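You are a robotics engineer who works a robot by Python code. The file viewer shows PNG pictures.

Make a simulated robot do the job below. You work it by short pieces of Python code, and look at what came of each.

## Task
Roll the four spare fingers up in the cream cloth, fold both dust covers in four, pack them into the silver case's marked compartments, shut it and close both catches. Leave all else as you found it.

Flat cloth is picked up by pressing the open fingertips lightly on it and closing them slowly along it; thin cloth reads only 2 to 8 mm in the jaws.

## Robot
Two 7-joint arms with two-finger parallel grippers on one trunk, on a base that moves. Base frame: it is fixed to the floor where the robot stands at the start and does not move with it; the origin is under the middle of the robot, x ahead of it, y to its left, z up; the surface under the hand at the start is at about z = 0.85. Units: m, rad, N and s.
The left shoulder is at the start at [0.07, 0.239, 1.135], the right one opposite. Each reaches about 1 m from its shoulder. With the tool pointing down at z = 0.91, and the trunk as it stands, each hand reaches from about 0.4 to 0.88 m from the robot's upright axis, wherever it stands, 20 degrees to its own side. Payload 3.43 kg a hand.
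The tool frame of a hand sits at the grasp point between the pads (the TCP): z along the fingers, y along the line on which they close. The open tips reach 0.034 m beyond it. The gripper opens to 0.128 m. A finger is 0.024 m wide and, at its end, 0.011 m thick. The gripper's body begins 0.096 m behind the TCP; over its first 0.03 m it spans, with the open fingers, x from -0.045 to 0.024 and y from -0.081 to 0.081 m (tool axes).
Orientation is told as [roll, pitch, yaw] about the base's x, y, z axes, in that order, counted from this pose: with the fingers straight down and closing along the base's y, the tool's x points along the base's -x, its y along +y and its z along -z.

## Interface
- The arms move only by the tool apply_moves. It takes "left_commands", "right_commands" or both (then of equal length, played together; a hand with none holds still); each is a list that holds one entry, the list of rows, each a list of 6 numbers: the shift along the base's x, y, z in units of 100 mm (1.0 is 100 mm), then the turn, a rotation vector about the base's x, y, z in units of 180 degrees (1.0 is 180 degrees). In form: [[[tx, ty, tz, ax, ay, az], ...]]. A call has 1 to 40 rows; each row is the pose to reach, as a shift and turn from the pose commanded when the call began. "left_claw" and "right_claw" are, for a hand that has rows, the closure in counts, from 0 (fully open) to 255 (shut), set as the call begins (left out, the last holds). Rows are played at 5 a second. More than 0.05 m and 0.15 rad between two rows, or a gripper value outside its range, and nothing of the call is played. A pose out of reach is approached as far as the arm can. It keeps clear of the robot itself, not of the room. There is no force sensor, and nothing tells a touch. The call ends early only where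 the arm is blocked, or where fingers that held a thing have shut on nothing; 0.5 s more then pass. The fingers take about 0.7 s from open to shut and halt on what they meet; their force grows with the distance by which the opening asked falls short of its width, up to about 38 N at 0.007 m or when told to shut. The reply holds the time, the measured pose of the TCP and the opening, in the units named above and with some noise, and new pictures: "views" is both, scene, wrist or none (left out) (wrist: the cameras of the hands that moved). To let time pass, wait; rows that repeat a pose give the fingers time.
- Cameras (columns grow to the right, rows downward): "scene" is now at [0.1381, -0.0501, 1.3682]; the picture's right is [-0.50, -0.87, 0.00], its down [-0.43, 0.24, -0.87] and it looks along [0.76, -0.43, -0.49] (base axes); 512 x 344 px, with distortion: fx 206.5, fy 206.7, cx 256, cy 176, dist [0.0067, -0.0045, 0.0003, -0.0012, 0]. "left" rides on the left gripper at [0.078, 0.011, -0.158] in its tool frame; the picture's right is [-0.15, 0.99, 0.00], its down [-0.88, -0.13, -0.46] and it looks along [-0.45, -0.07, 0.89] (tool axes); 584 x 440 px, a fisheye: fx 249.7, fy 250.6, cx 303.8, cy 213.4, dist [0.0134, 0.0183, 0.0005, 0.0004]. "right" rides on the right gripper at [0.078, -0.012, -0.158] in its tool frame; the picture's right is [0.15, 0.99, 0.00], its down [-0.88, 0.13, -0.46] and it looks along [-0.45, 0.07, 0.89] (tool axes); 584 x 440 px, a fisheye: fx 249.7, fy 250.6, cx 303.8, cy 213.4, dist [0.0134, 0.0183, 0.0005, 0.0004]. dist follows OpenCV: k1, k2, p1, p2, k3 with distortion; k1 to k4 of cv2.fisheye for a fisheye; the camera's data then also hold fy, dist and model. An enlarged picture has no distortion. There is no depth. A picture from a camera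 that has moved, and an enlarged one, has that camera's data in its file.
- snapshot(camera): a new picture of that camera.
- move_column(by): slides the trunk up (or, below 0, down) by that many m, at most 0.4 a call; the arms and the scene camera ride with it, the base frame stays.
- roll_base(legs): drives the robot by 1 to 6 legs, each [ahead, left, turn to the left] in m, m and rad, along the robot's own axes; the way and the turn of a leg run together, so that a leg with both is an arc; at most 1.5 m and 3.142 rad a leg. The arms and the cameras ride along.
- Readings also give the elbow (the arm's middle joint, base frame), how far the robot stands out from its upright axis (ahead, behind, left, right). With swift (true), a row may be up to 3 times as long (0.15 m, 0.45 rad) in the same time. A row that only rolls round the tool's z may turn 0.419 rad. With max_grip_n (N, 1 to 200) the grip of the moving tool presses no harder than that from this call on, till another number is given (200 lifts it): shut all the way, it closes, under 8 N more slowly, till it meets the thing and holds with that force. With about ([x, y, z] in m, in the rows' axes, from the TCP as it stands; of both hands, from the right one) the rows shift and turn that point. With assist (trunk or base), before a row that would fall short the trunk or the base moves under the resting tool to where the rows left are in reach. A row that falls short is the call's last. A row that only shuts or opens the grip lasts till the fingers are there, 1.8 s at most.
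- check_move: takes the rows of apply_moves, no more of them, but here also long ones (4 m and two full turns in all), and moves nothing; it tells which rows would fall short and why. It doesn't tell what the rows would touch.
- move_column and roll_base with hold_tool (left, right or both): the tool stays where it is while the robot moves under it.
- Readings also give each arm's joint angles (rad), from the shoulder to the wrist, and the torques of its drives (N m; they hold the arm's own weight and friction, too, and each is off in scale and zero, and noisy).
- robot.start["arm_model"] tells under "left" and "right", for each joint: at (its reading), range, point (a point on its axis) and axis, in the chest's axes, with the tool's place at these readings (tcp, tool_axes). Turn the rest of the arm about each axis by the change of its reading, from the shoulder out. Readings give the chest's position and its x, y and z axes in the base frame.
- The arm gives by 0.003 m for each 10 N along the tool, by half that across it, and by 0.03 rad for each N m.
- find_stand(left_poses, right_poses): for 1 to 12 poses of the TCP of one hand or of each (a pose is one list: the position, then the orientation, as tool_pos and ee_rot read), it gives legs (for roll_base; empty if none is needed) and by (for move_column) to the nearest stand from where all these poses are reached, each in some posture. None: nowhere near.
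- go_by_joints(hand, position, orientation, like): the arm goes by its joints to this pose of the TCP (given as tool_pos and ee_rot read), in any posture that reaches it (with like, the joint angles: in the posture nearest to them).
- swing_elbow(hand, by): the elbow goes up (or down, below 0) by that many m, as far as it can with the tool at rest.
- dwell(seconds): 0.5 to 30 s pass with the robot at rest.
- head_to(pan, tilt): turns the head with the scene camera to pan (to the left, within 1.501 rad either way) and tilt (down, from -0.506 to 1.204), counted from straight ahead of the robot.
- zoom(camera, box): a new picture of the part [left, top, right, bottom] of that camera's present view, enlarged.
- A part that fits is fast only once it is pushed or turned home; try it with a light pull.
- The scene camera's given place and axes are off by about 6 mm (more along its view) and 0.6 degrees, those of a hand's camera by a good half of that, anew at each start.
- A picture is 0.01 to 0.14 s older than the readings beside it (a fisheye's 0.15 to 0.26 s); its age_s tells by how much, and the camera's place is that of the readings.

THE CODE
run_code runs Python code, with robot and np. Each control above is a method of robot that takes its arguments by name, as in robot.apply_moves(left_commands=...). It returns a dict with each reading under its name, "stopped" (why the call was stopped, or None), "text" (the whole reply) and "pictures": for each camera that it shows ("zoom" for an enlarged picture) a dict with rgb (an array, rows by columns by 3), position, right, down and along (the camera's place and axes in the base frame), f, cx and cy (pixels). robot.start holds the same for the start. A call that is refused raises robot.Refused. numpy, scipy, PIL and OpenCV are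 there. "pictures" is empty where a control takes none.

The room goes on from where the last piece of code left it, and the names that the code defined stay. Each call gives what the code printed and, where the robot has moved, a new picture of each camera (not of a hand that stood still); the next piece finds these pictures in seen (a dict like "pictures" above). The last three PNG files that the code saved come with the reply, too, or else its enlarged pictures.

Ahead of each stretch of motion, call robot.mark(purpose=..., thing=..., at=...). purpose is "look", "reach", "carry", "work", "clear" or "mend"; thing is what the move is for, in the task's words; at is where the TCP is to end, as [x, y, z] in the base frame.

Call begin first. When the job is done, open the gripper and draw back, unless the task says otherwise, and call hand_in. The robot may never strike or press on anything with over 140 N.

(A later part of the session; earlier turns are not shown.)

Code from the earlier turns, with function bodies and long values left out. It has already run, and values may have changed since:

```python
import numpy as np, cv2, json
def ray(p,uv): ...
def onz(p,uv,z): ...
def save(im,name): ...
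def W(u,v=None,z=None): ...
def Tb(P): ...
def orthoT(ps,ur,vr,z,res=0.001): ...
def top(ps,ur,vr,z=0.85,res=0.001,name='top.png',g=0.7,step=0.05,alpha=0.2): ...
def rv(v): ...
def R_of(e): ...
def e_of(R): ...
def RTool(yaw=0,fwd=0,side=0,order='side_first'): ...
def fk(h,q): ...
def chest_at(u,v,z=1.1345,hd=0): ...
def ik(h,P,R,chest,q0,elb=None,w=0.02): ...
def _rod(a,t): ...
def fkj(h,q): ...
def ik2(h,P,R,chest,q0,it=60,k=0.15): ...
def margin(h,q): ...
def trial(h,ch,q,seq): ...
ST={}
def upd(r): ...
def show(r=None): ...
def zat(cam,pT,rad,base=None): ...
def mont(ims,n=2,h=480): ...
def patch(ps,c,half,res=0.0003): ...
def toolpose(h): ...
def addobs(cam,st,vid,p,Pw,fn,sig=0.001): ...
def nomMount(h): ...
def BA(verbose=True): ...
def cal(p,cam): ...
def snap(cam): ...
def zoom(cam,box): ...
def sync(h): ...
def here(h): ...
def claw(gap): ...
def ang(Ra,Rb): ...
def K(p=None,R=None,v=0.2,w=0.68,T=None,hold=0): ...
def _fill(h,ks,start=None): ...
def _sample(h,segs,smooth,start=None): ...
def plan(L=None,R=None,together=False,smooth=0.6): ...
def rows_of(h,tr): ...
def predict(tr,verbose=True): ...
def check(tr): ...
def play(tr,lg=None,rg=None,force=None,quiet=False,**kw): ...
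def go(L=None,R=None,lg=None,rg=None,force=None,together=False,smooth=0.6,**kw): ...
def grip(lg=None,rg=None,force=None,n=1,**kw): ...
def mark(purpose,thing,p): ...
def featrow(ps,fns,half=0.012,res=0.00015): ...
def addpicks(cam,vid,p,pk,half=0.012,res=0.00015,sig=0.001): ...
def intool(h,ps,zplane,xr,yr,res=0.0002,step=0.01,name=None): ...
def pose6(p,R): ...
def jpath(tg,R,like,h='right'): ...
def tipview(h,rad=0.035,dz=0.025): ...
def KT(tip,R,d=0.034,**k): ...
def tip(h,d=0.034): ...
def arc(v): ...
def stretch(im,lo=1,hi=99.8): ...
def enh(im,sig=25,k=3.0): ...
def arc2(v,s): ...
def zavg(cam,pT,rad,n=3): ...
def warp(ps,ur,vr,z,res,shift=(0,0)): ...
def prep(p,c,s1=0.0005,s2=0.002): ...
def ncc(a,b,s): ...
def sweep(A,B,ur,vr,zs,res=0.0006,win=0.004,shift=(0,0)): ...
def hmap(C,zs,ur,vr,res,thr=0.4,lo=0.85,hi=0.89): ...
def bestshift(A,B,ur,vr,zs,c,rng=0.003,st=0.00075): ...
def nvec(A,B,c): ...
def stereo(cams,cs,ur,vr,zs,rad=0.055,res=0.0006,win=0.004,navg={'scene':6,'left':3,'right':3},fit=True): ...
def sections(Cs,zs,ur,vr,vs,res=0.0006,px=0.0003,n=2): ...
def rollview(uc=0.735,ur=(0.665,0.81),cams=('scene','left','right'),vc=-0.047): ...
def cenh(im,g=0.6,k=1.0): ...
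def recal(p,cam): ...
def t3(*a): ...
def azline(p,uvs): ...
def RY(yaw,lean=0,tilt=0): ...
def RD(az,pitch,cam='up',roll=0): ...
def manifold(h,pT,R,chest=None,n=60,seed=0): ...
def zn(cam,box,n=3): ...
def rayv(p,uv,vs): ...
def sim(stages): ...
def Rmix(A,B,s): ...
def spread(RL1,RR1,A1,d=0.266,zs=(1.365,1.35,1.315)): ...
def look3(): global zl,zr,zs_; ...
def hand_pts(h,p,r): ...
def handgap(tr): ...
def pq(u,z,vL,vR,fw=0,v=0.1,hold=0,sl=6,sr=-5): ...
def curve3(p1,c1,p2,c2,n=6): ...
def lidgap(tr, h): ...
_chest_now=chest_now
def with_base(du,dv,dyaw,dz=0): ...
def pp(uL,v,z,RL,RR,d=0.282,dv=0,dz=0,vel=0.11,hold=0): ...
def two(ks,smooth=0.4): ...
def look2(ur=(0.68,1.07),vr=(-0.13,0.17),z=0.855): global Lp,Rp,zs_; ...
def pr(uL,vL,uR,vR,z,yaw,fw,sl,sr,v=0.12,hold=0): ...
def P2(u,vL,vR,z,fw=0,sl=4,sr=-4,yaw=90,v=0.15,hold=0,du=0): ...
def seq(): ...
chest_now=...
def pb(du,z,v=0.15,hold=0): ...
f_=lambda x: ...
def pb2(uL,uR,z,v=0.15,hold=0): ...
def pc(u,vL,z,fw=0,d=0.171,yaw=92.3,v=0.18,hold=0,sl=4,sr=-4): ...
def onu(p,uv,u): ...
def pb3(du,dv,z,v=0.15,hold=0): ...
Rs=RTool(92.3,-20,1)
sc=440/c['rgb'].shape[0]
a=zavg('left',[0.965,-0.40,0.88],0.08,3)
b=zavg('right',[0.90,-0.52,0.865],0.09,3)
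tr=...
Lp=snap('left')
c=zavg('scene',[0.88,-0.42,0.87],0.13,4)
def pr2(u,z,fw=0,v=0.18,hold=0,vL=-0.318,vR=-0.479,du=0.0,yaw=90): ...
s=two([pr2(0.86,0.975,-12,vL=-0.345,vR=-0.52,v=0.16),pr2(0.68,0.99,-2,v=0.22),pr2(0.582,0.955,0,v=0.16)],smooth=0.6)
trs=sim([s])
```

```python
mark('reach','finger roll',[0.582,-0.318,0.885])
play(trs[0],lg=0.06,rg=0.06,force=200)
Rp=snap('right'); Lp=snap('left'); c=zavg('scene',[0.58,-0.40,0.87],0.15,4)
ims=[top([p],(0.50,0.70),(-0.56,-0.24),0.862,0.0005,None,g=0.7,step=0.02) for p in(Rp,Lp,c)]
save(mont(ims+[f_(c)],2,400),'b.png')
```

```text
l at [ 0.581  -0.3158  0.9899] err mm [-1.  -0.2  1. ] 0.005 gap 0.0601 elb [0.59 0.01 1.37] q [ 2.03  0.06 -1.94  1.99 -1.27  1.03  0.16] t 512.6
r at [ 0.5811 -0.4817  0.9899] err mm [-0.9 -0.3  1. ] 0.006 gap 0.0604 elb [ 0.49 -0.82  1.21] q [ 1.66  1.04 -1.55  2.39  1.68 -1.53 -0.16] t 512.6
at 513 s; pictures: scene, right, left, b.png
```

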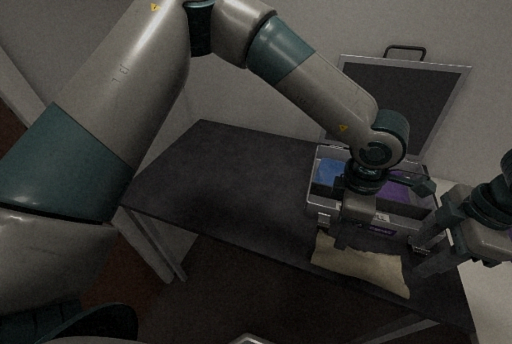

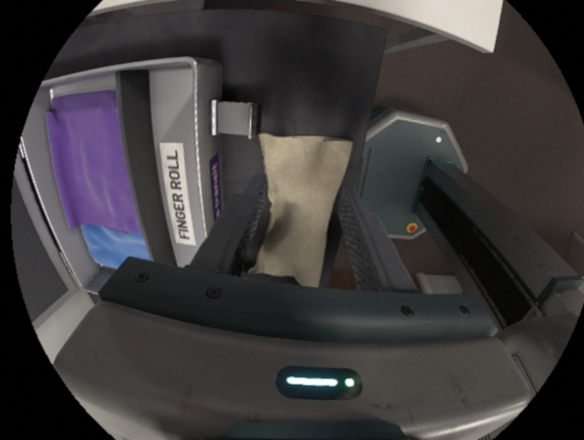

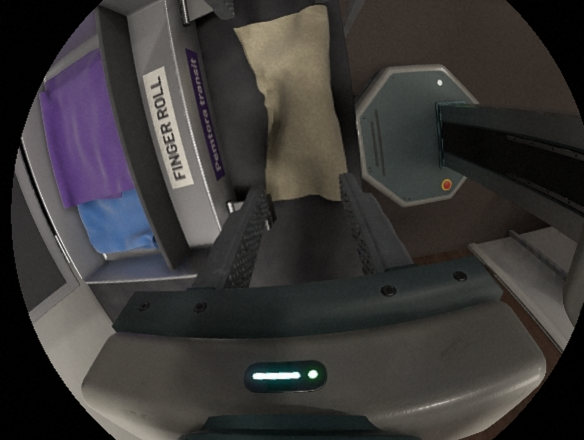

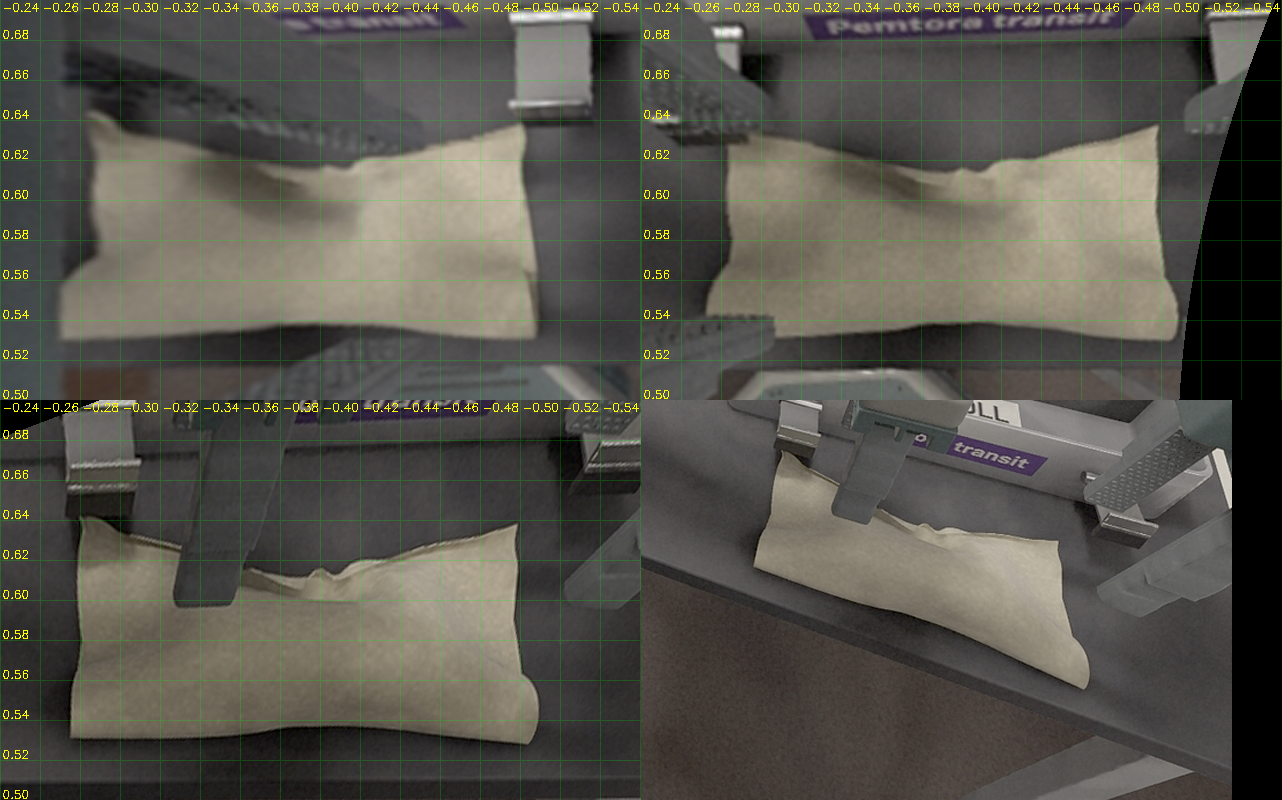

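```python
a=zavg('right',[0.58,-0.47,0.865],0.07,4); b=zavg('left',[0.58,-0.38,0.87],0.12,4); d=zavg('scene',[0.60,-0.31,0.875],0.06,5); e=zavg('scene',[0.58,-0.45,0.87],0.07,5)
def cst(x,lo=0.35,hi=0.95):
    g=x['rgb'].astype(float); m=np.percentile(g.mean(2),99.5); return np.clip((g/m-lo)/(hi-lo+0.1)*255,0,255).astype(np.uint8)
save(mont([cst(a),cst(b),cst(d,0.1),cst(e,0.3)],2,480),'a.png')
```

```text
at 513 s; pictures: a.png
```

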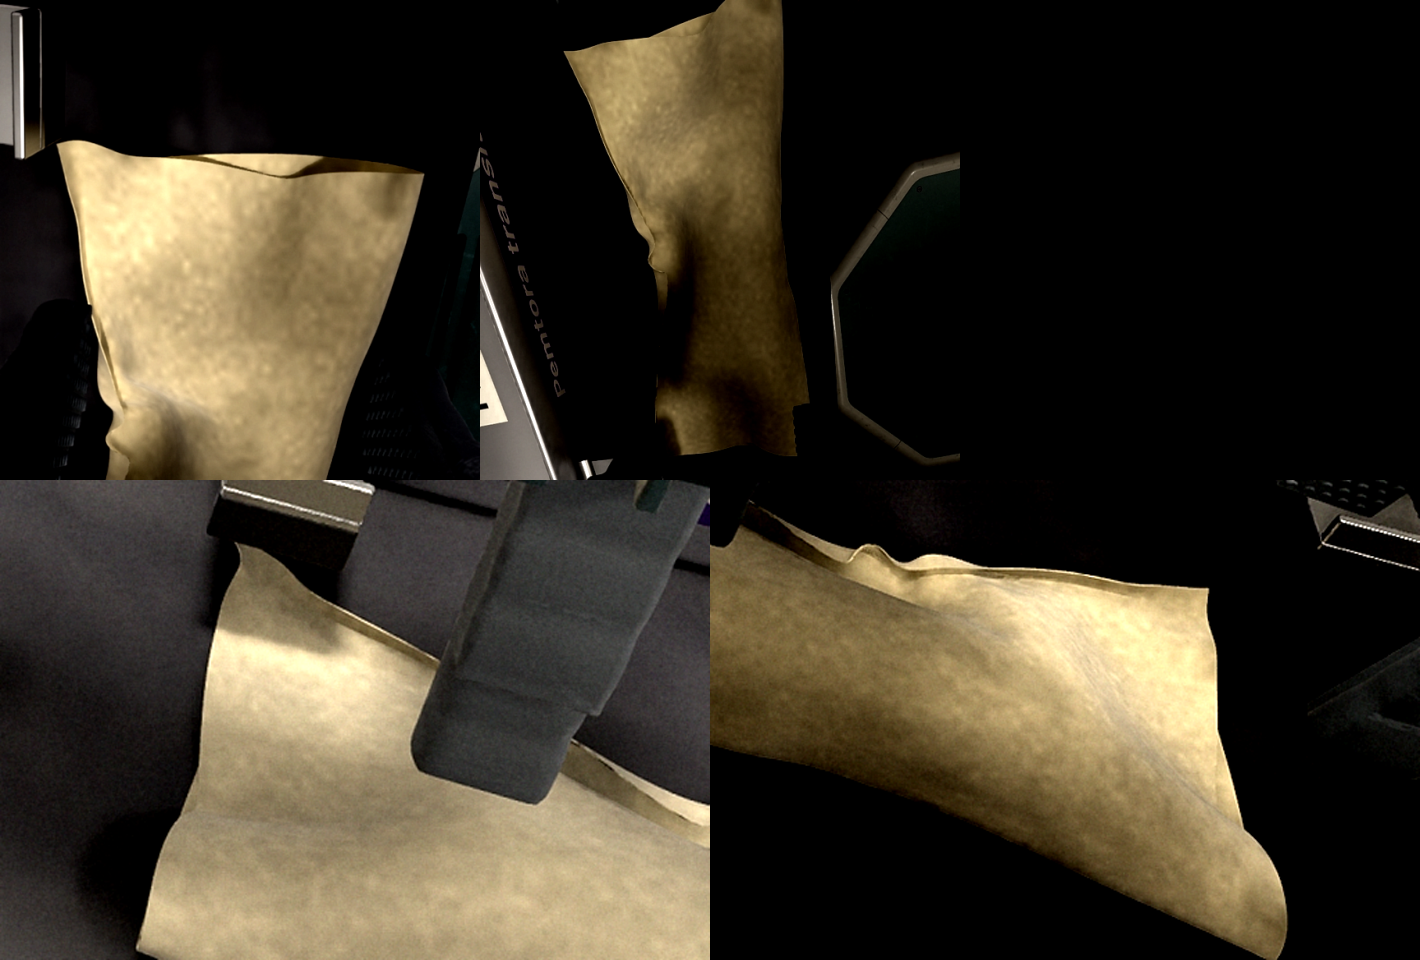

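```python
sc=480/d['rgb'].shape[0]
for (x,y),z in(((360,522),0.912),((360,522),0.905),((340,570),0.891),((210,537),0.891)): print(Tb(onz(d,(x/sc,(y-480)/sc),z)).round(4))
g=zavg('left',[0.645,-0.285,0.905],0.045,4); h_=zavg('scene',[0.65,-0.285,0.905],0.04,5); i_=zavg('right',[0.66,-0.525,0.905],0.04,4); j_=zavg('scene',[0.66,-0.525,0.905],0.04,5)
save(mont([f_(g),f_(h_),f_(i_),f_(j_)],2,460),'a.png'); print([x['rgb'].shape for x in(g,h_,i_,j_)])
```

```text
[ 0.6229 -0.3002  0.912 ]
[ 0.6279 -0.3013  0.905 ]
[ 0.6231 -0.3008  0.891 ]
[ 0.6211 -0.271   0.891 ]
[(584, 584, 3), (346, 512, 3), (584, 584, 3), (346, 512, 3)]
at 513 s; pictures: a.png
```

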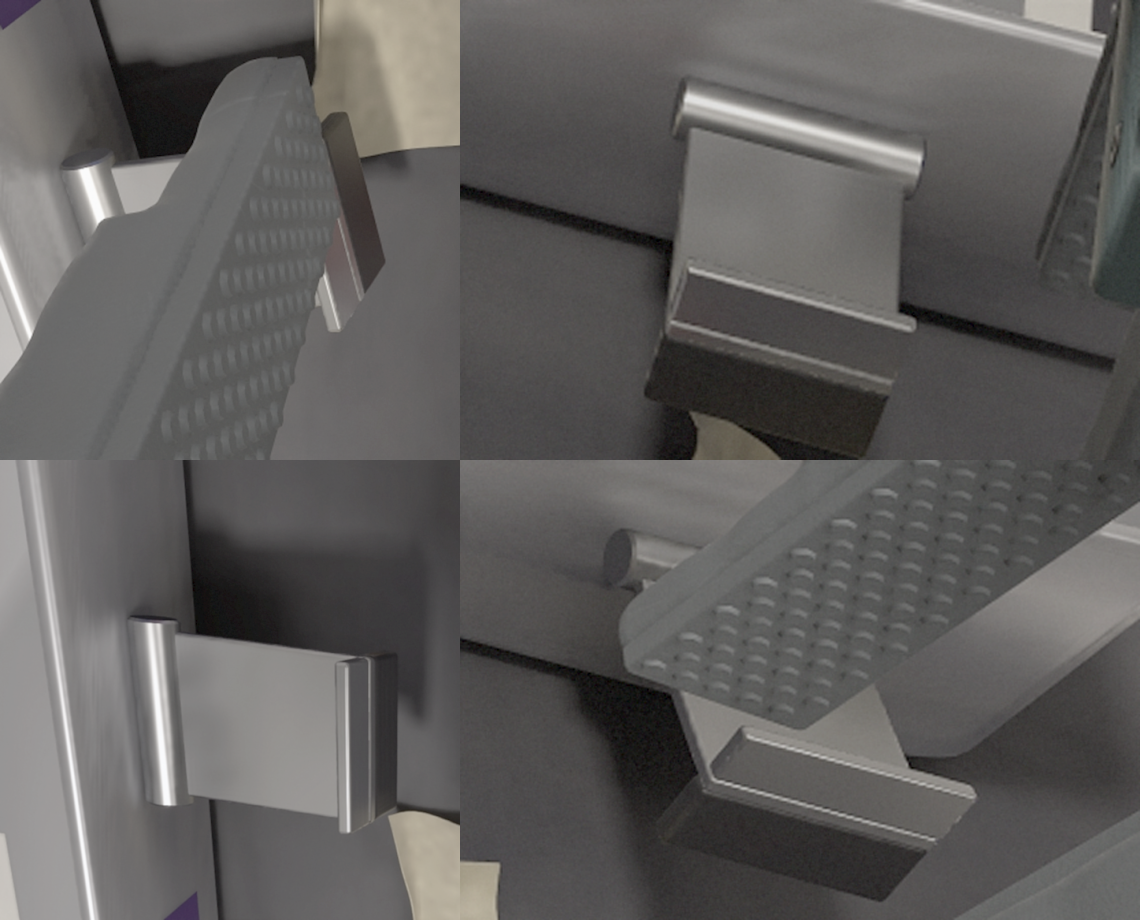

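```python
RLr=RTool(84,0,1); RRr=RTool(91,0,-6)
def pr3(du,z,v=0.12,hold=0): return KT([0.579+du,-0.316,z],RLr,v=v,hold=hold),KT([0.580+du,-0.472,z],RRr,v=v,hold=hold)
s=two([pr3(0,0.935,0.06,hold=0.1),pr3(0,0.875,0.1)],smooth=0.4)
trs=sim([s]); print(handgap(trs[0]).min())
play(trs[0],lg=0.109,rg=0.113,force=200)
a=tipview('right',0.08); b=tipview('left',0.08); c=zavg('scene',[0.58,-0.40,0.87],0.15,3)
save(mont([f_(a),f_(b),f_(c)],3,420),'a.png')
```

```text
0 l rows 8 err 0.000 margin 0.40(q2) elb vmax 0.01 zmin 1.30 q [ 1.85  0.01 -1.98  1.95 -1.45  1.08  0.13]
0 r rows 8 err 0.000 margin 0.13(q4) elb vmax -0.82 zmin 1.17 q [ 1.5   1.04 -1.64  2.37  1.47 -1.4  -0.2 ]
   arms min dist 0.104  tips dist 0.156..0.161
0.03
l at [ 0.5778 -0.3158  0.9096] err mm [-1.2 -0.4  0.6] 0.004 gap 0.1096 elb [ 0.61 -0.02  1.32] q [ 1.92 -0.02 -2.05  1.97 -1.4   0.99  0.13] t 514.9
r at [ 0.5786 -0.4759  0.91  ] err mm [-1.4 -0.4  1.2] 0.003 gap 0.1125 elb [ 0.49 -0.83  1.17] q [ 1.49  1.04 -1.62  2.39  1.47 -1.42 -0.18] t 514.9
at 515 s; pictures: scene, right, left, a.png
```

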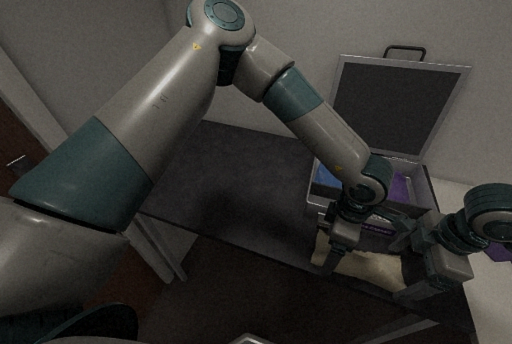

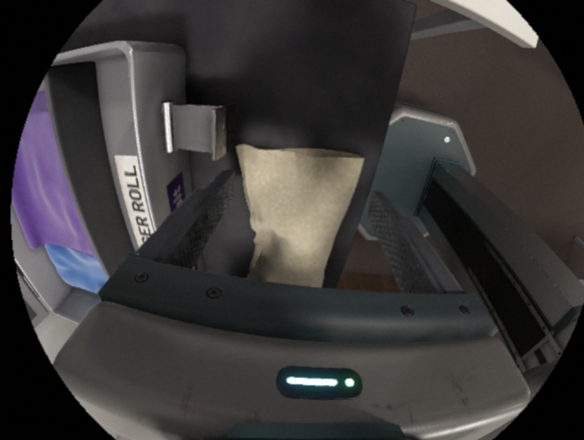

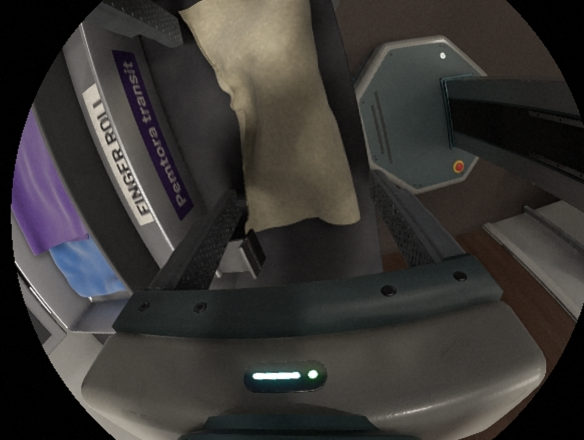

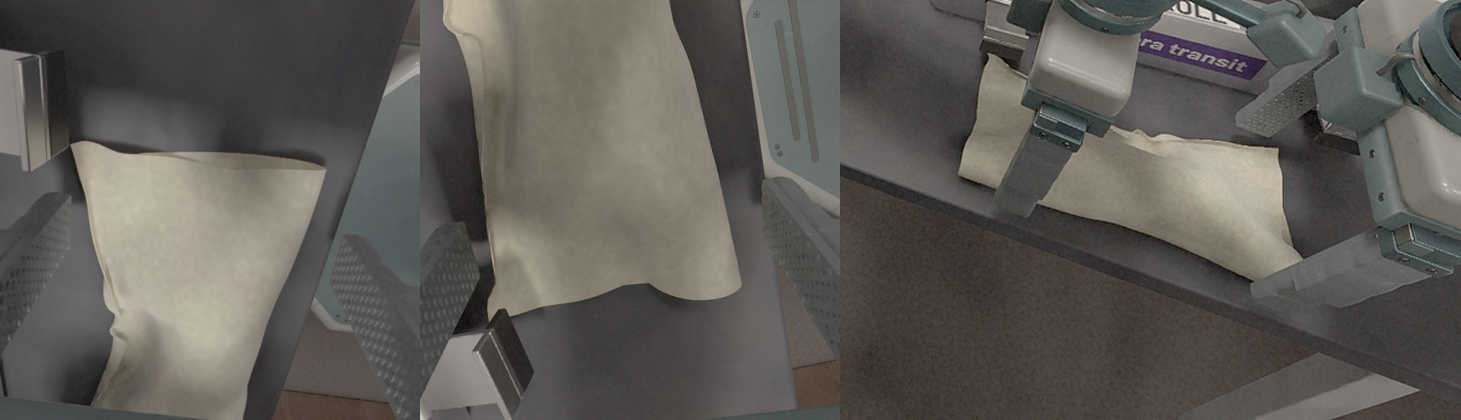

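```python
s=two([pr3(0,0.8495,0.06,hold=0.1)],smooth=0.3)
play(sim([s])[0])
grip(0,0,force=36,n=6)
a=tipview('right',0.06); b=tipview('left',0.08); c=zavg('scene',[0.58,-0.40,0.87],0.14,3)
save(mont([f_(a),f_(b),f_(c)],3,420),'a.png')
```

```text
0 l rows 5 err 0.000 margin 0.38(q2) elb vmax -0.02 zmin 1.28 q [ 1.83 -0.01 -2.03  1.94 -1.49  1.03  0.15]
0 r rows 5 err 0.000 margin 0.14(q4) elb vmax -0.82 zmin 1.15 q [ 1.43  1.04 -1.64  2.36  1.4  -1.38 -0.21]
   arms min dist 0.104  tips dist 0.156..0.156
l at [ 0.5779 -0.3156  0.8846] err mm [-1.1 -0.2  1.1] 0.003 gap 0.1096 elb [ 0.61 -0.03  1.31] q [ 1.88 -0.04 -2.08  1.96 -1.46  0.96  0.16] t 516.3
r at [ 0.5785 -0.4755  0.8863] err mm [-1.5  0.   3. ] 0.006 gap 0.1125 elb [ 0.49 -0.82  1.16] q [ 1.45  1.04 -1.66  2.38  1.4  -1.38 -0.18] t 516.3
l at [ 0.5776 -0.3157  0.8846] err mm [-1.4 -0.3  1.1] 0.005 gap 0.004 elb [ 0.61 -0.03  1.31] q [ 1.88 -0.04 -2.08  1.96 -1.46  0.96  0.16] t 519.6
r at [ 0.5793 -0.475   0.8866] err mm [-0.7  0.6  3.3] 0.005 gap 0.004 elb [ 0.49 -0.82  1.16] q [ 1.45  1.04 -1.66  2.38  1.4  -1.38 -0.18] t 519.6
at 520 s; pictures: scene, right, left, a.png
```

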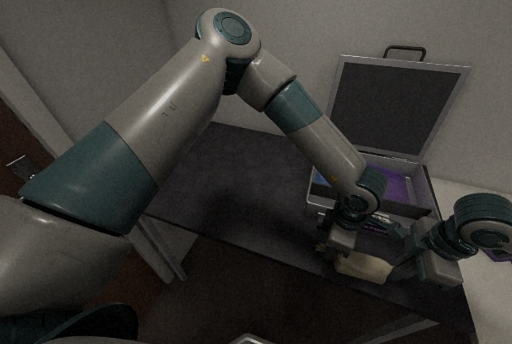

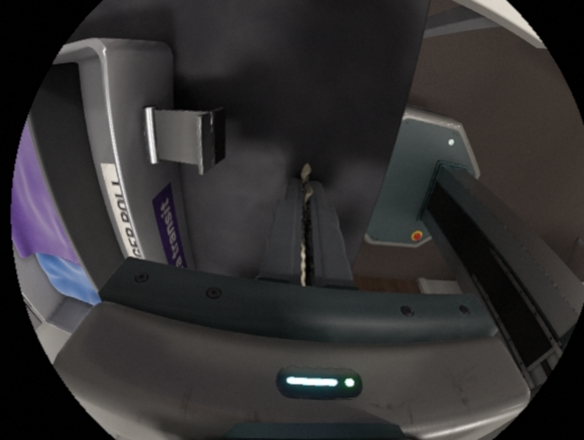

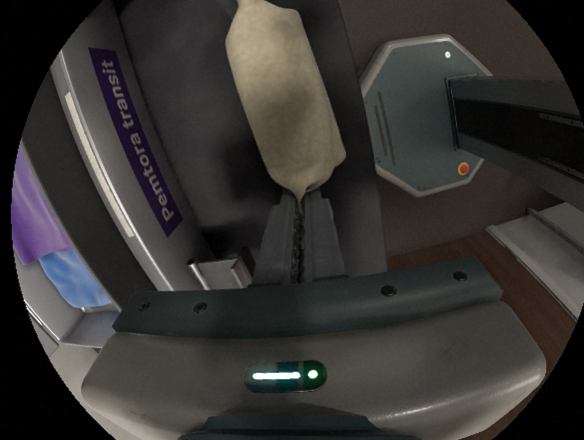

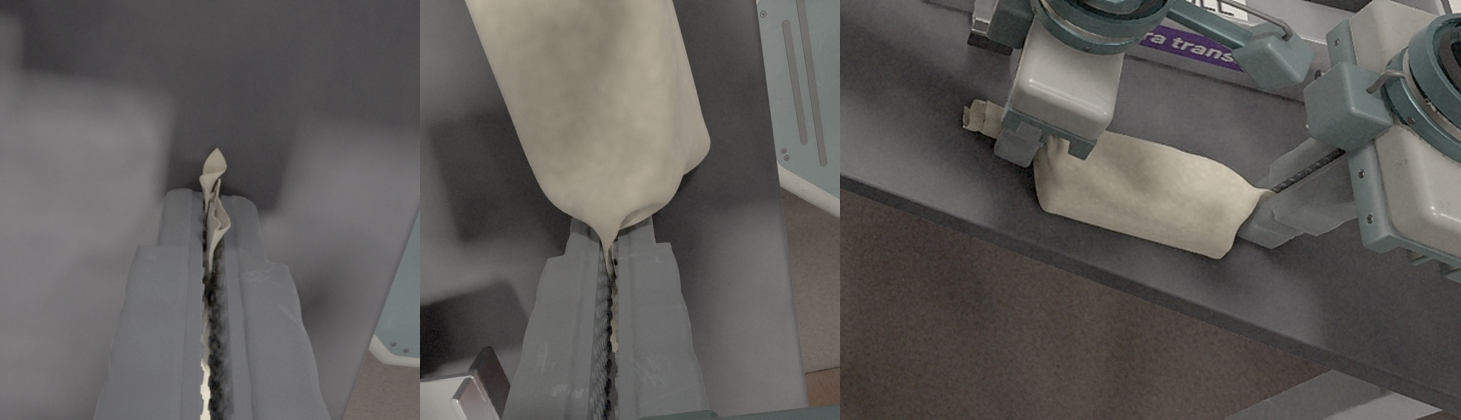

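```python
mark('carry','finger roll',[0.732,-0.318,0.895])
s=two([pr3(0,0.882,0.05)],smooth=0.4)
play(sim([s])[0])
a=tipview('right',0.06); b=tipview('left',0.10); c=zavg('scene',[0.58,-0.40,0.885],0.14,3)
save(mont([f_(a),f_(b),f_(c)],3,420),'a.png')
```

```text
0 l rows 6 err 0.000 margin 0.37(q2) elb vmax -0.01 zmin 1.30 q [ 1.86  0.01 -1.98  1.95 -1.43  1.08  0.12]
0 r rows 6 err 0.000 margin 0.14(q4) elb vmax -0.82 zmin 1.16 q [ 1.49  1.05 -1.61  2.38  1.48 -1.42 -0.2 ]
   arms min dist 0.104  tips dist 0.156..0.156
l at [ 0.5782 -0.3156  0.9159] err mm [-0.8 -0.2 -0.1] 0.005 gap 0.004 elb [ 0.61 -0.02  1.33] q [ 1.93 -0.02 -2.03  1.97 -1.4   1.    0.13] t 521.2
r at [ 0.5788 -0.4752  0.9163] err mm [-1.2  0.4  0.5] 0.002 gap 0.0036 elb [ 0.49 -0.83  1.17] q [ 1.5   1.04 -1.61  2.4   1.48 -1.42 -0.18] t 521.2
at 521 s; pictures: scene, right, left, a.png
```

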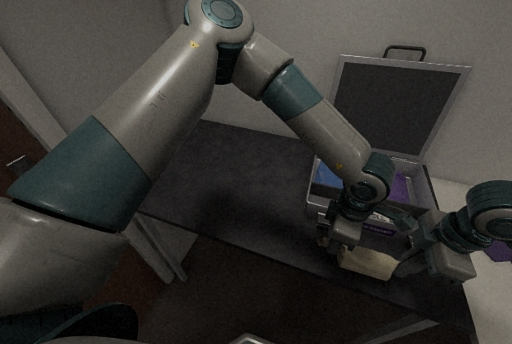

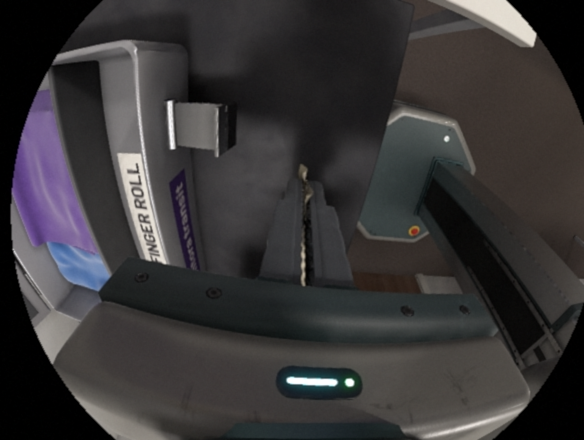

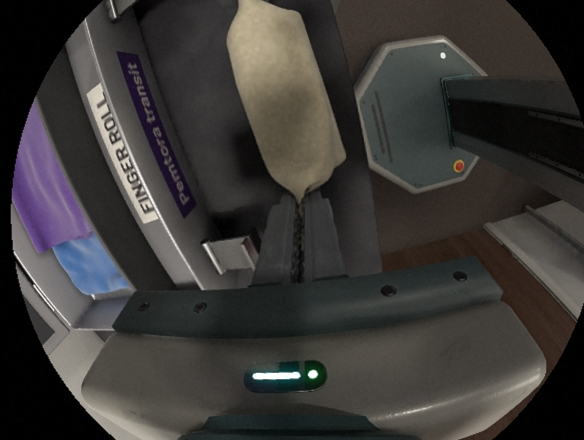

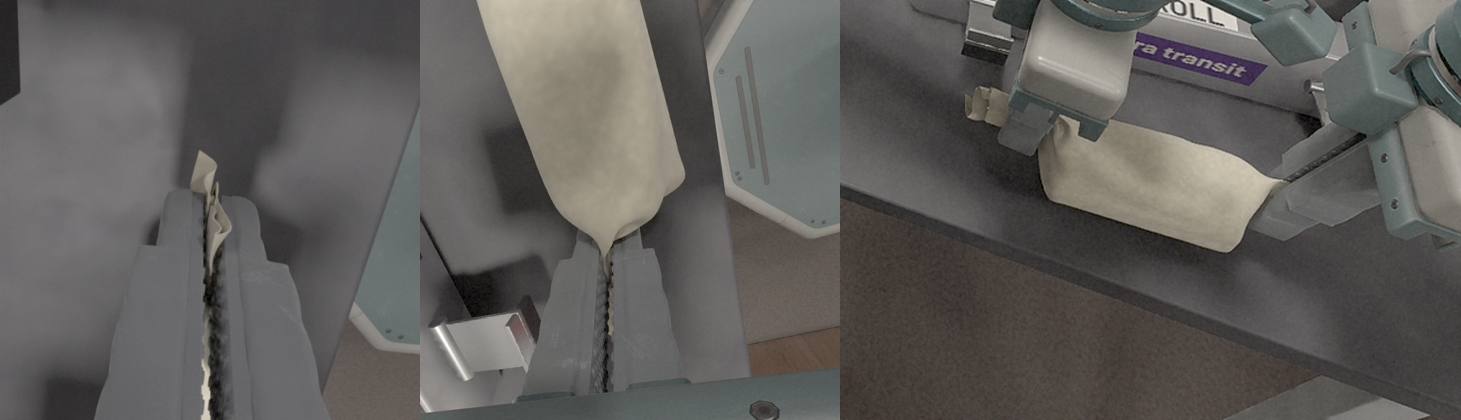

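```python
RLq=RTool(88,0,1); RRq=RTool(93,0,-6)
def pr4(u,z,v=0.12,hold=0): return KT([u-0.003,-0.320,z],RLq,v=v,hold=hold),KT([u+0.003,-0.476,z],RRq,v=v,hold=hold)
s=two([pr3(0.006,0.95,0.10),pr4(0.64,0.968,0.12),pr4(0.715,0.965,0.12),pr4(0.733,0.94,0.08),pr4(0.732,0.872,0.08),pr4(0.736,0.8595,0.04)],smooth=0.45)
trs=sim([s]); print(handgap(trs[0]).min())
print([tuple(float(x) for x in np.round(Tb(p+r[:,2]*0.034)[[0,2]],3)) for p,r in trs[0]['left']])
play(trs[0])
a=tipview('right',0.08); b=tipview('left',0.10); c=zavg('scene',[0.73,-0.40,0.885],0.14,3)
save(mont([f_(a),f_(b),f_(c)],3,420),'a.png')
```

```text
0 l rows 20 err 0.000 margin 0.39(q2) elb vmax 0.01 zmin 1.23 q [ 1.68  0.01 -1.9   1.45 -1.41  1.24 -0.26]
0 r rows 20 err 0.000 margin 0.14(q4) elb vmax -0.78 zmin 1.16 q [ 1.48  0.88 -1.62  1.85  1.54 -1.38 -0.59]
   arms min dist 0.103  tips dist 0.156..0.156
0.029
[(0.579, 0.884), (0.58, 0.898), (0.582, 0.917), (0.584, 0.936), (0.592, 0.951), (0.61, 0.959), (0.63, 0.965), (0.652, 0.967), (0.674, 0.967), (0.697, 0.965), (0.714, 0.96), (0.724, 0.948), (0.729, 0.935), (0.73, 0.919), (0.729, 0.904), (0.729, 0.889), (0.729, 0.875), (0.731, 0.866), (0.733, 0.86), (0.733, 0.86)]
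l at [ 0.732  -0.3198  0.8939] err mm [-1.  -0.3  0.4] 0.002 gap 0.004 elb [ 0.62 -0.02  1.27] q [ 1.79 -0.02 -2.04  1.48 -1.28  1.11 -0.28] t 525.5
r at [ 0.7377 -0.4792  0.8946] err mm [-1.3  0.4  1.3] 0.006 gap 0.0036 elb [ 0.54 -0.78  1.16] q [ 1.49  0.88 -1.62  1.88  1.54 -1.38 -0.57] t 525.5
at 526 s; pictures: scene, right, left, a.png
```

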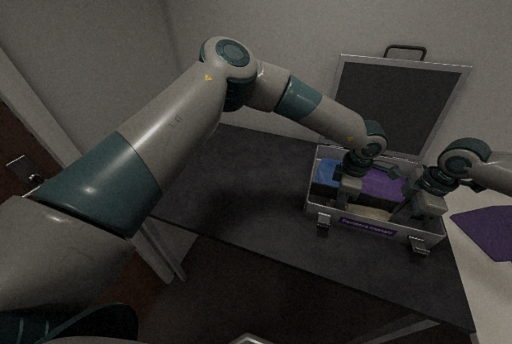

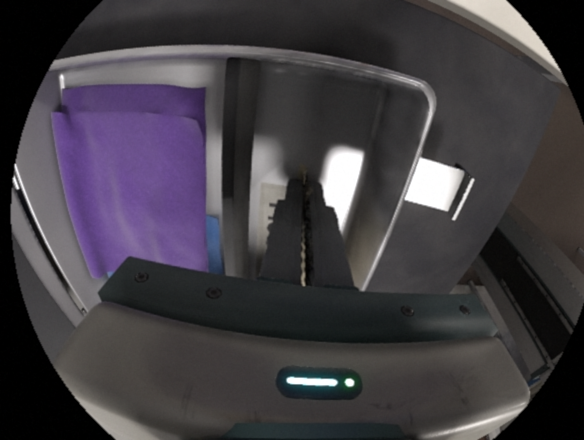

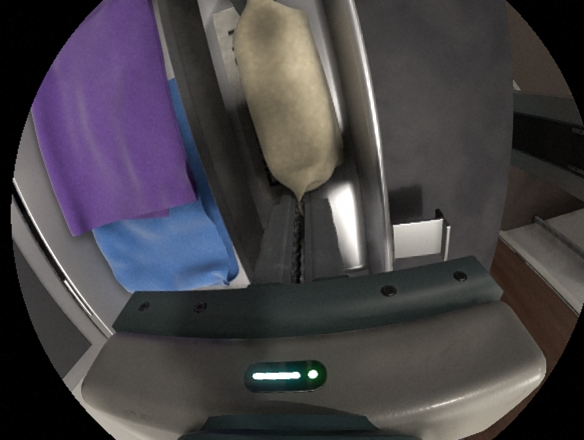

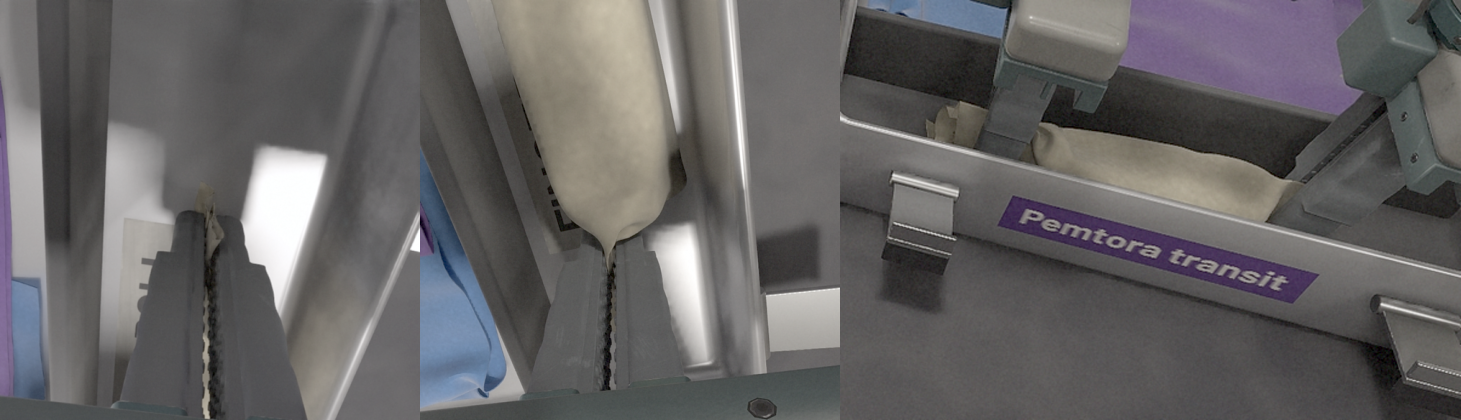

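```python
s=two([pr4(0.736,0.8595,hold=0.4),pr4(0.735,0.93,0.10),pr4(0.733,0.985,0.15)],smooth=0.4)
trs=sim([s])
mark('clear','finger roll',[0.73,-0.32,1.02])
play(trs[0],lg=0.036,rg=0.036,force=200)
Rp=snap('right'); Lp=snap('left'); c=zavg('scene',[0.73,-0.40,0.885],0.15,3)
ims=[top([p],(0.66,1.0),(-0.60,-0.20),0.87,0.0007,None,g=0.65,step=0.05) for p in(Rp,Lp)]+[f_(c)]
save(mont(ims,3,480),'b.png')
```

```text
0 l rows 10 err 0.000 margin 0.38(q2) elb vmax -0.00 zmin 1.26 q [ 1.89  0.03 -1.84  1.46 -1.22  1.34 -0.3 ]
0 r rows 10 err 0.000 margin 0.44(q6) elb vmax -0.78 zmin 1.16 q [ 1.68  0.88 -1.54  1.87  1.72 -1.57 -0.58]
   arms min dist 0.103  tips dist 0.156..0.156
l at [ 0.7294 -0.3201  1.0193] err mm [-0.6 -0.7  0.3] 0.002 gap 0.036 elb [ 0.6  -0.01  1.34] q [ 1.94  0.02 -1.91  1.48 -1.15  1.28 -0.32] t 528.4
r at [ 0.7351 -0.48    1.0195] err mm [-0.9 -0.4  0.7] 0.006 gap 0.0356 elb [ 0.54 -0.78  1.22] q [ 1.67  0.89 -1.53  1.89  1.71 -1.57 -0.56] t 528.4
at 528 s; pictures: scene, right, left, b.png
```

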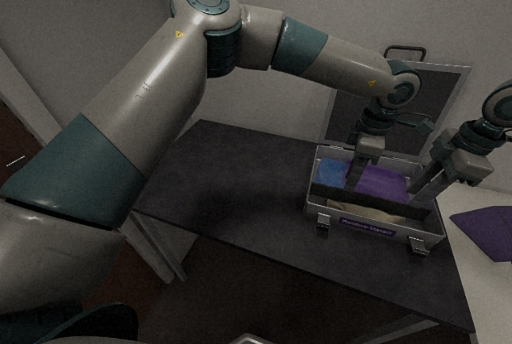

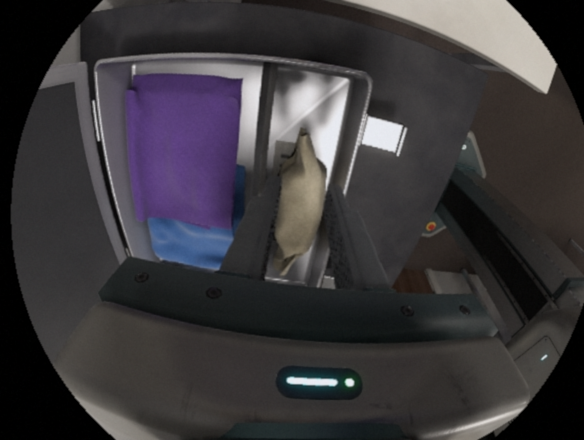

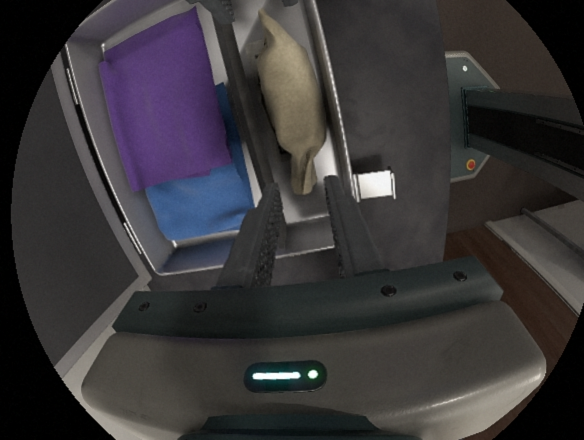

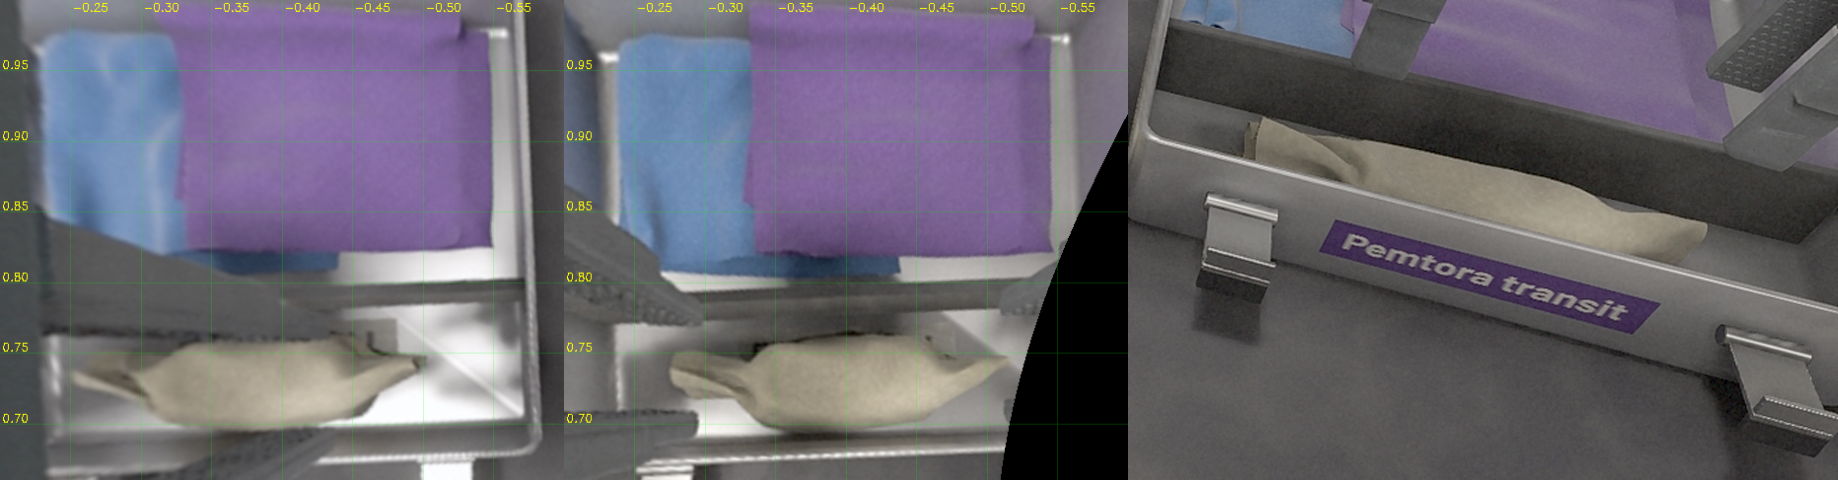

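```python
a=zavg('left',[0.73,-0.39,0.88],0.13,3); b=zavg('right',[0.73,-0.40,0.88],0.13,3); e=zavg('right',[0.89,-0.42,0.87],0.15,3)
save(mont([f_(a),f_(b),f_(e)],3,520),'a.png')
sc=480/c['rgb'].shape[0]
for (x,y),u in(((1262,119),0.74),((1705,225),0.745),((1500,168),0.735)): print(onu(c,((x-1128)/sc,y/sc),u))
d=zavg('scene',[1.05,-0.39,1.22],0.2,4); save(f_(d),'b.png')
```

```text
[ 0.74  -0.287  0.891]
[ 0.745 -0.506  0.897]
[ 0.735 -0.404  0.909]
at 528 s; pictures: a.png, b.png
```

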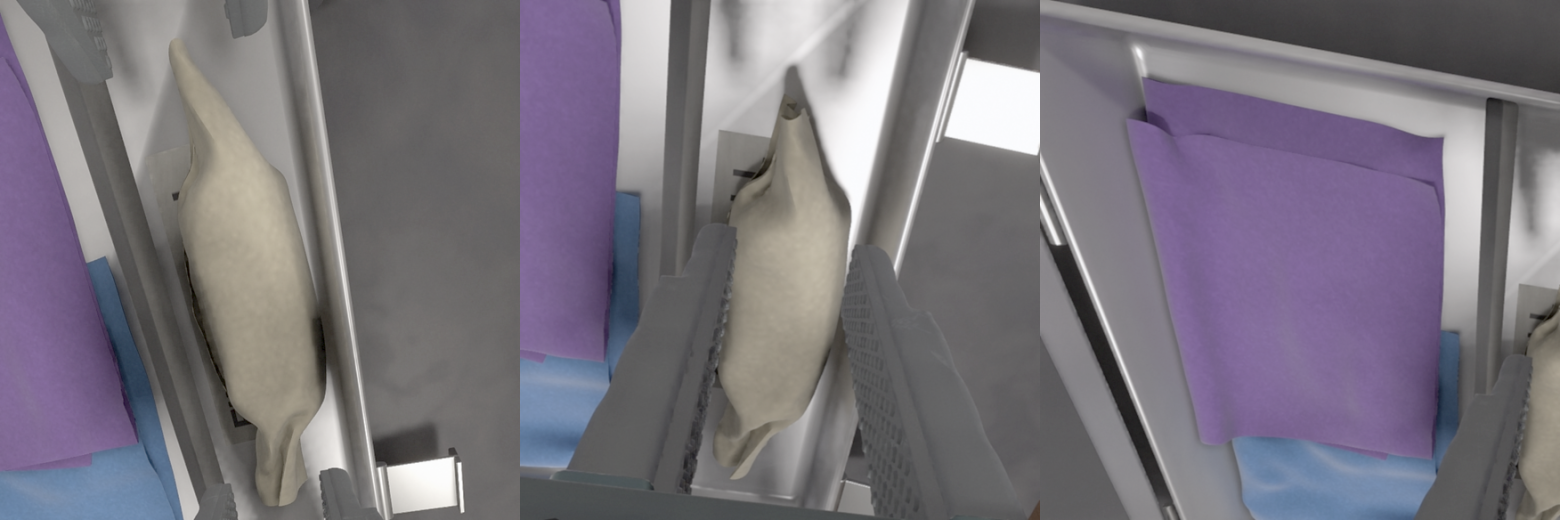

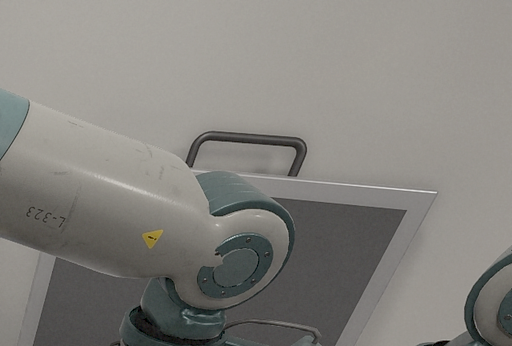

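```python
ca=np.radians(2.3); eA=np.array([np.cos(ca),np.sin(ca),0]); eB=np.array([-np.sin(ca),np.cos(ca),0])  # case axes (depth, left)
C0=np.array([0.9845,-0.3925,0.923])   # middle of the back rim
def caseP(a,b,z): return np.array([*(C0+a*eA+b*eB)[:2],z])
def toCase(P): d_=np.array(P)-C0; return np.array([d_@eA,d_@eB,P[2]])
def onb(p,uv,b):
    d_=Tb(ray(p,uv)[0]); o=Tb(p['position']); t=(b-(o-C0)@eB)/(d_@eB); return toCase(o+d_*t).round(4)
def ona(p,uv,a):
    d_=Tb(ray(p,uv)[0]); o=Tb(p['position']); t=(a-(o-C0)@eA)/(d_@eA); return toCase(o+d_*t).round(4)
print('cam',toCase(Tb(d['position'])))
print('top right corner',onb(d,(438,192),-0.18))
for a_ in(0.06,0.08,0.10): print(a_,[ona(d,uv,a_) for uv in((438,192),(200,136),(303,143),(252,138),(292,176))])
h1=zavg('scene',[1.07,-0.39,1.26],0.08,5); w=zavg('scene',[0.9,-0.95,0.8],0.3,3)
hg=zavg('right',[0.995,-0.50,0.925],0.05,3)
save(mont([f_(h1),f_(w),f_(hg)],3,400),'a.png')
```

```text
cam [-0.7031  0.1999  1.4083]
top right corner [ 0.0878 -0.18    1.2133]
0.06 [array([ 0.06  , -0.1667,  1.2201]), array([0.06  , 0.0566, 1.2507]), array([ 0.06  , -0.0354,  1.2516]), array([0.06  , 0.0099, 1.2525]), array([ 0.06  , -0.0403,  1.2227])]
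0.08 [array([ 0.08  , -0.1763,  1.2152]), array([0.08  , 0.0528, 1.2466]), array([ 0.08  , -0.0415,  1.2475]), array([0.08  , 0.005 , 1.2484]), array([ 0.08  , -0.0466,  1.2178])]
0.1 [array([ 0.1   , -0.1859,  1.2103]), array([0.1   , 0.0491, 1.2425]), array([ 0.1   , -0.0477,  1.2434]), array([ 0.1   , -0.    ,  1.2443]), array([ 0.1   , -0.0529,  1.2129])]
at 528 s; pictures: a.png
```

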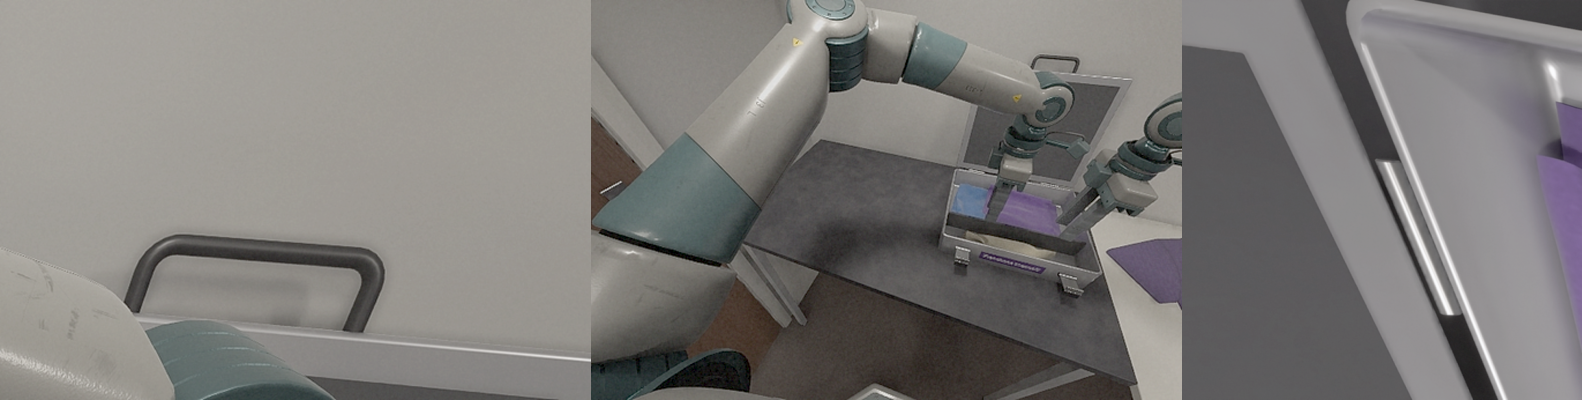

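```python
cc,CC=chest_now(); 
for h in('left','right'): print(h,[Tb(cc+CC@p).round(3) for p in fkj(h,np.array(ST[h+'_joint angles']))[2][[1,3,5]]])
HG=dict(a=0.005,z=0.924); BAR=dict(a=0.10,z=1.244,b=0.0)
def lidkey(phi,lean,depth=0.014,v=0.12,side=0,dr=0,hold=0):
    """phi: lid turned toward shut by phi deg from its present angle; lean: hand back from vertical"""
    r0=np.array([BAR['a']-HG['a'],BAR['z']-HG['z']]); r0=r0*(1+dr/np.linalg.norm(r0)); t=np.radians(phi)
    r=np.array([r0[0]*np.cos(t)-r0[1]*np.sin(t),r0[0]*np.sin(t)+r0[1]*np.cos(t)])
    P=caseP(HG['a']+r[0],BAR['b'],HG['z']+r[1]); R=rv([0,0,ca])@RTool(90,-lean,side)
    return KT(P+Tb(R[:,2])*depth,R,v=v,hold=hold)
def lidseq(l0,l1):
    return [dict(R=[KT([0.80,-0.43,1.15],RTool(92,-l0*0.6,-2),v=0.22),lidkey(0,l0,-0.06,v=0.22),lidkey(0,l0)]),dict(R=[lidkey(p,l0+(l1-l0)*p/105) for p in np.linspace(7,105,15)])]
for dz,l0,l1 in((0,35,35),(0,40,25),(0.10,35,42),(0.15,35,48)):
    print('==',dz,l0,l1)
    chest_now=lambda dz=dz: with_base(0,0,0,dz)
    try: sim(lidseq(l0,l1))
    finally: chest_now=_chest_now
```

```text
left [array([ 0.201, -0.006,  1.191]), array([ 0.605, -0.008,  1.337]), array([ 0.725, -0.314,  1.258])]
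right [array([ 0.227, -0.484,  1.191]), array([ 0.537, -0.78 ,  1.222]), array([ 0.73 , -0.504,  1.257])]
== 0 35 35
0 r rows 17 err 0.000 margin 0.37(q4) elb vmax -0.48 zmin 1.22 q [ 1.91  0.11 -1.49  0.4   1.41 -1.34 -1.26]
1 r rows 29 err 0.031 margin 0.03(q4) elb vmax -0.48 zmin 1.20 q [ 1.63  0.76 -1.84  2.48  0.81 -1.58  0.29]
== 0 40 25
0 r rows 17 err 0.000 margin 0.40(q6) elb vmax -0.53 zmin 1.22 q [ 1.89  0.24 -1.5   0.7   1.34 -1.28 -1.07]
1 r rows 29 err 0.000 margin 0.06(q4) elb vmax -0.53 zmin 1.21 q [ 1.66  0.78 -1.78  2.46  1.07 -1.49  0.17]
== 0.1 35 42
0 r rows 17 err 0.000 margin 0.49(q6) elb vmax -0.54 zmin 1.28 q [ 1.77  0.27 -1.51  0.77  1.32 -1.26 -1.03]
1 r rows 29 err 0.030 margin 0.03(q4) elb vmax -0.55 zmin 1.19 q [ 1.3   0.75 -1.93  2.48  0.31 -1.64  0.3 ]
== 0.15 35 48
0 r rows 17 err 0.000 margin 0.54(q6) elb vmax -0.56 zmin 1.30 q [ 1.71  0.3  -1.51  0.85  1.27 -1.22 -0.97]
1 r rows 29 err 0.022 margin 0.03(q4) elb vmax -0.56 zmin 1.18 q [ 1.1   0.75 -1.94  2.41  0.01 -1.64  0.28]
at 528 s; pictures: none, as the robot has not moved
```

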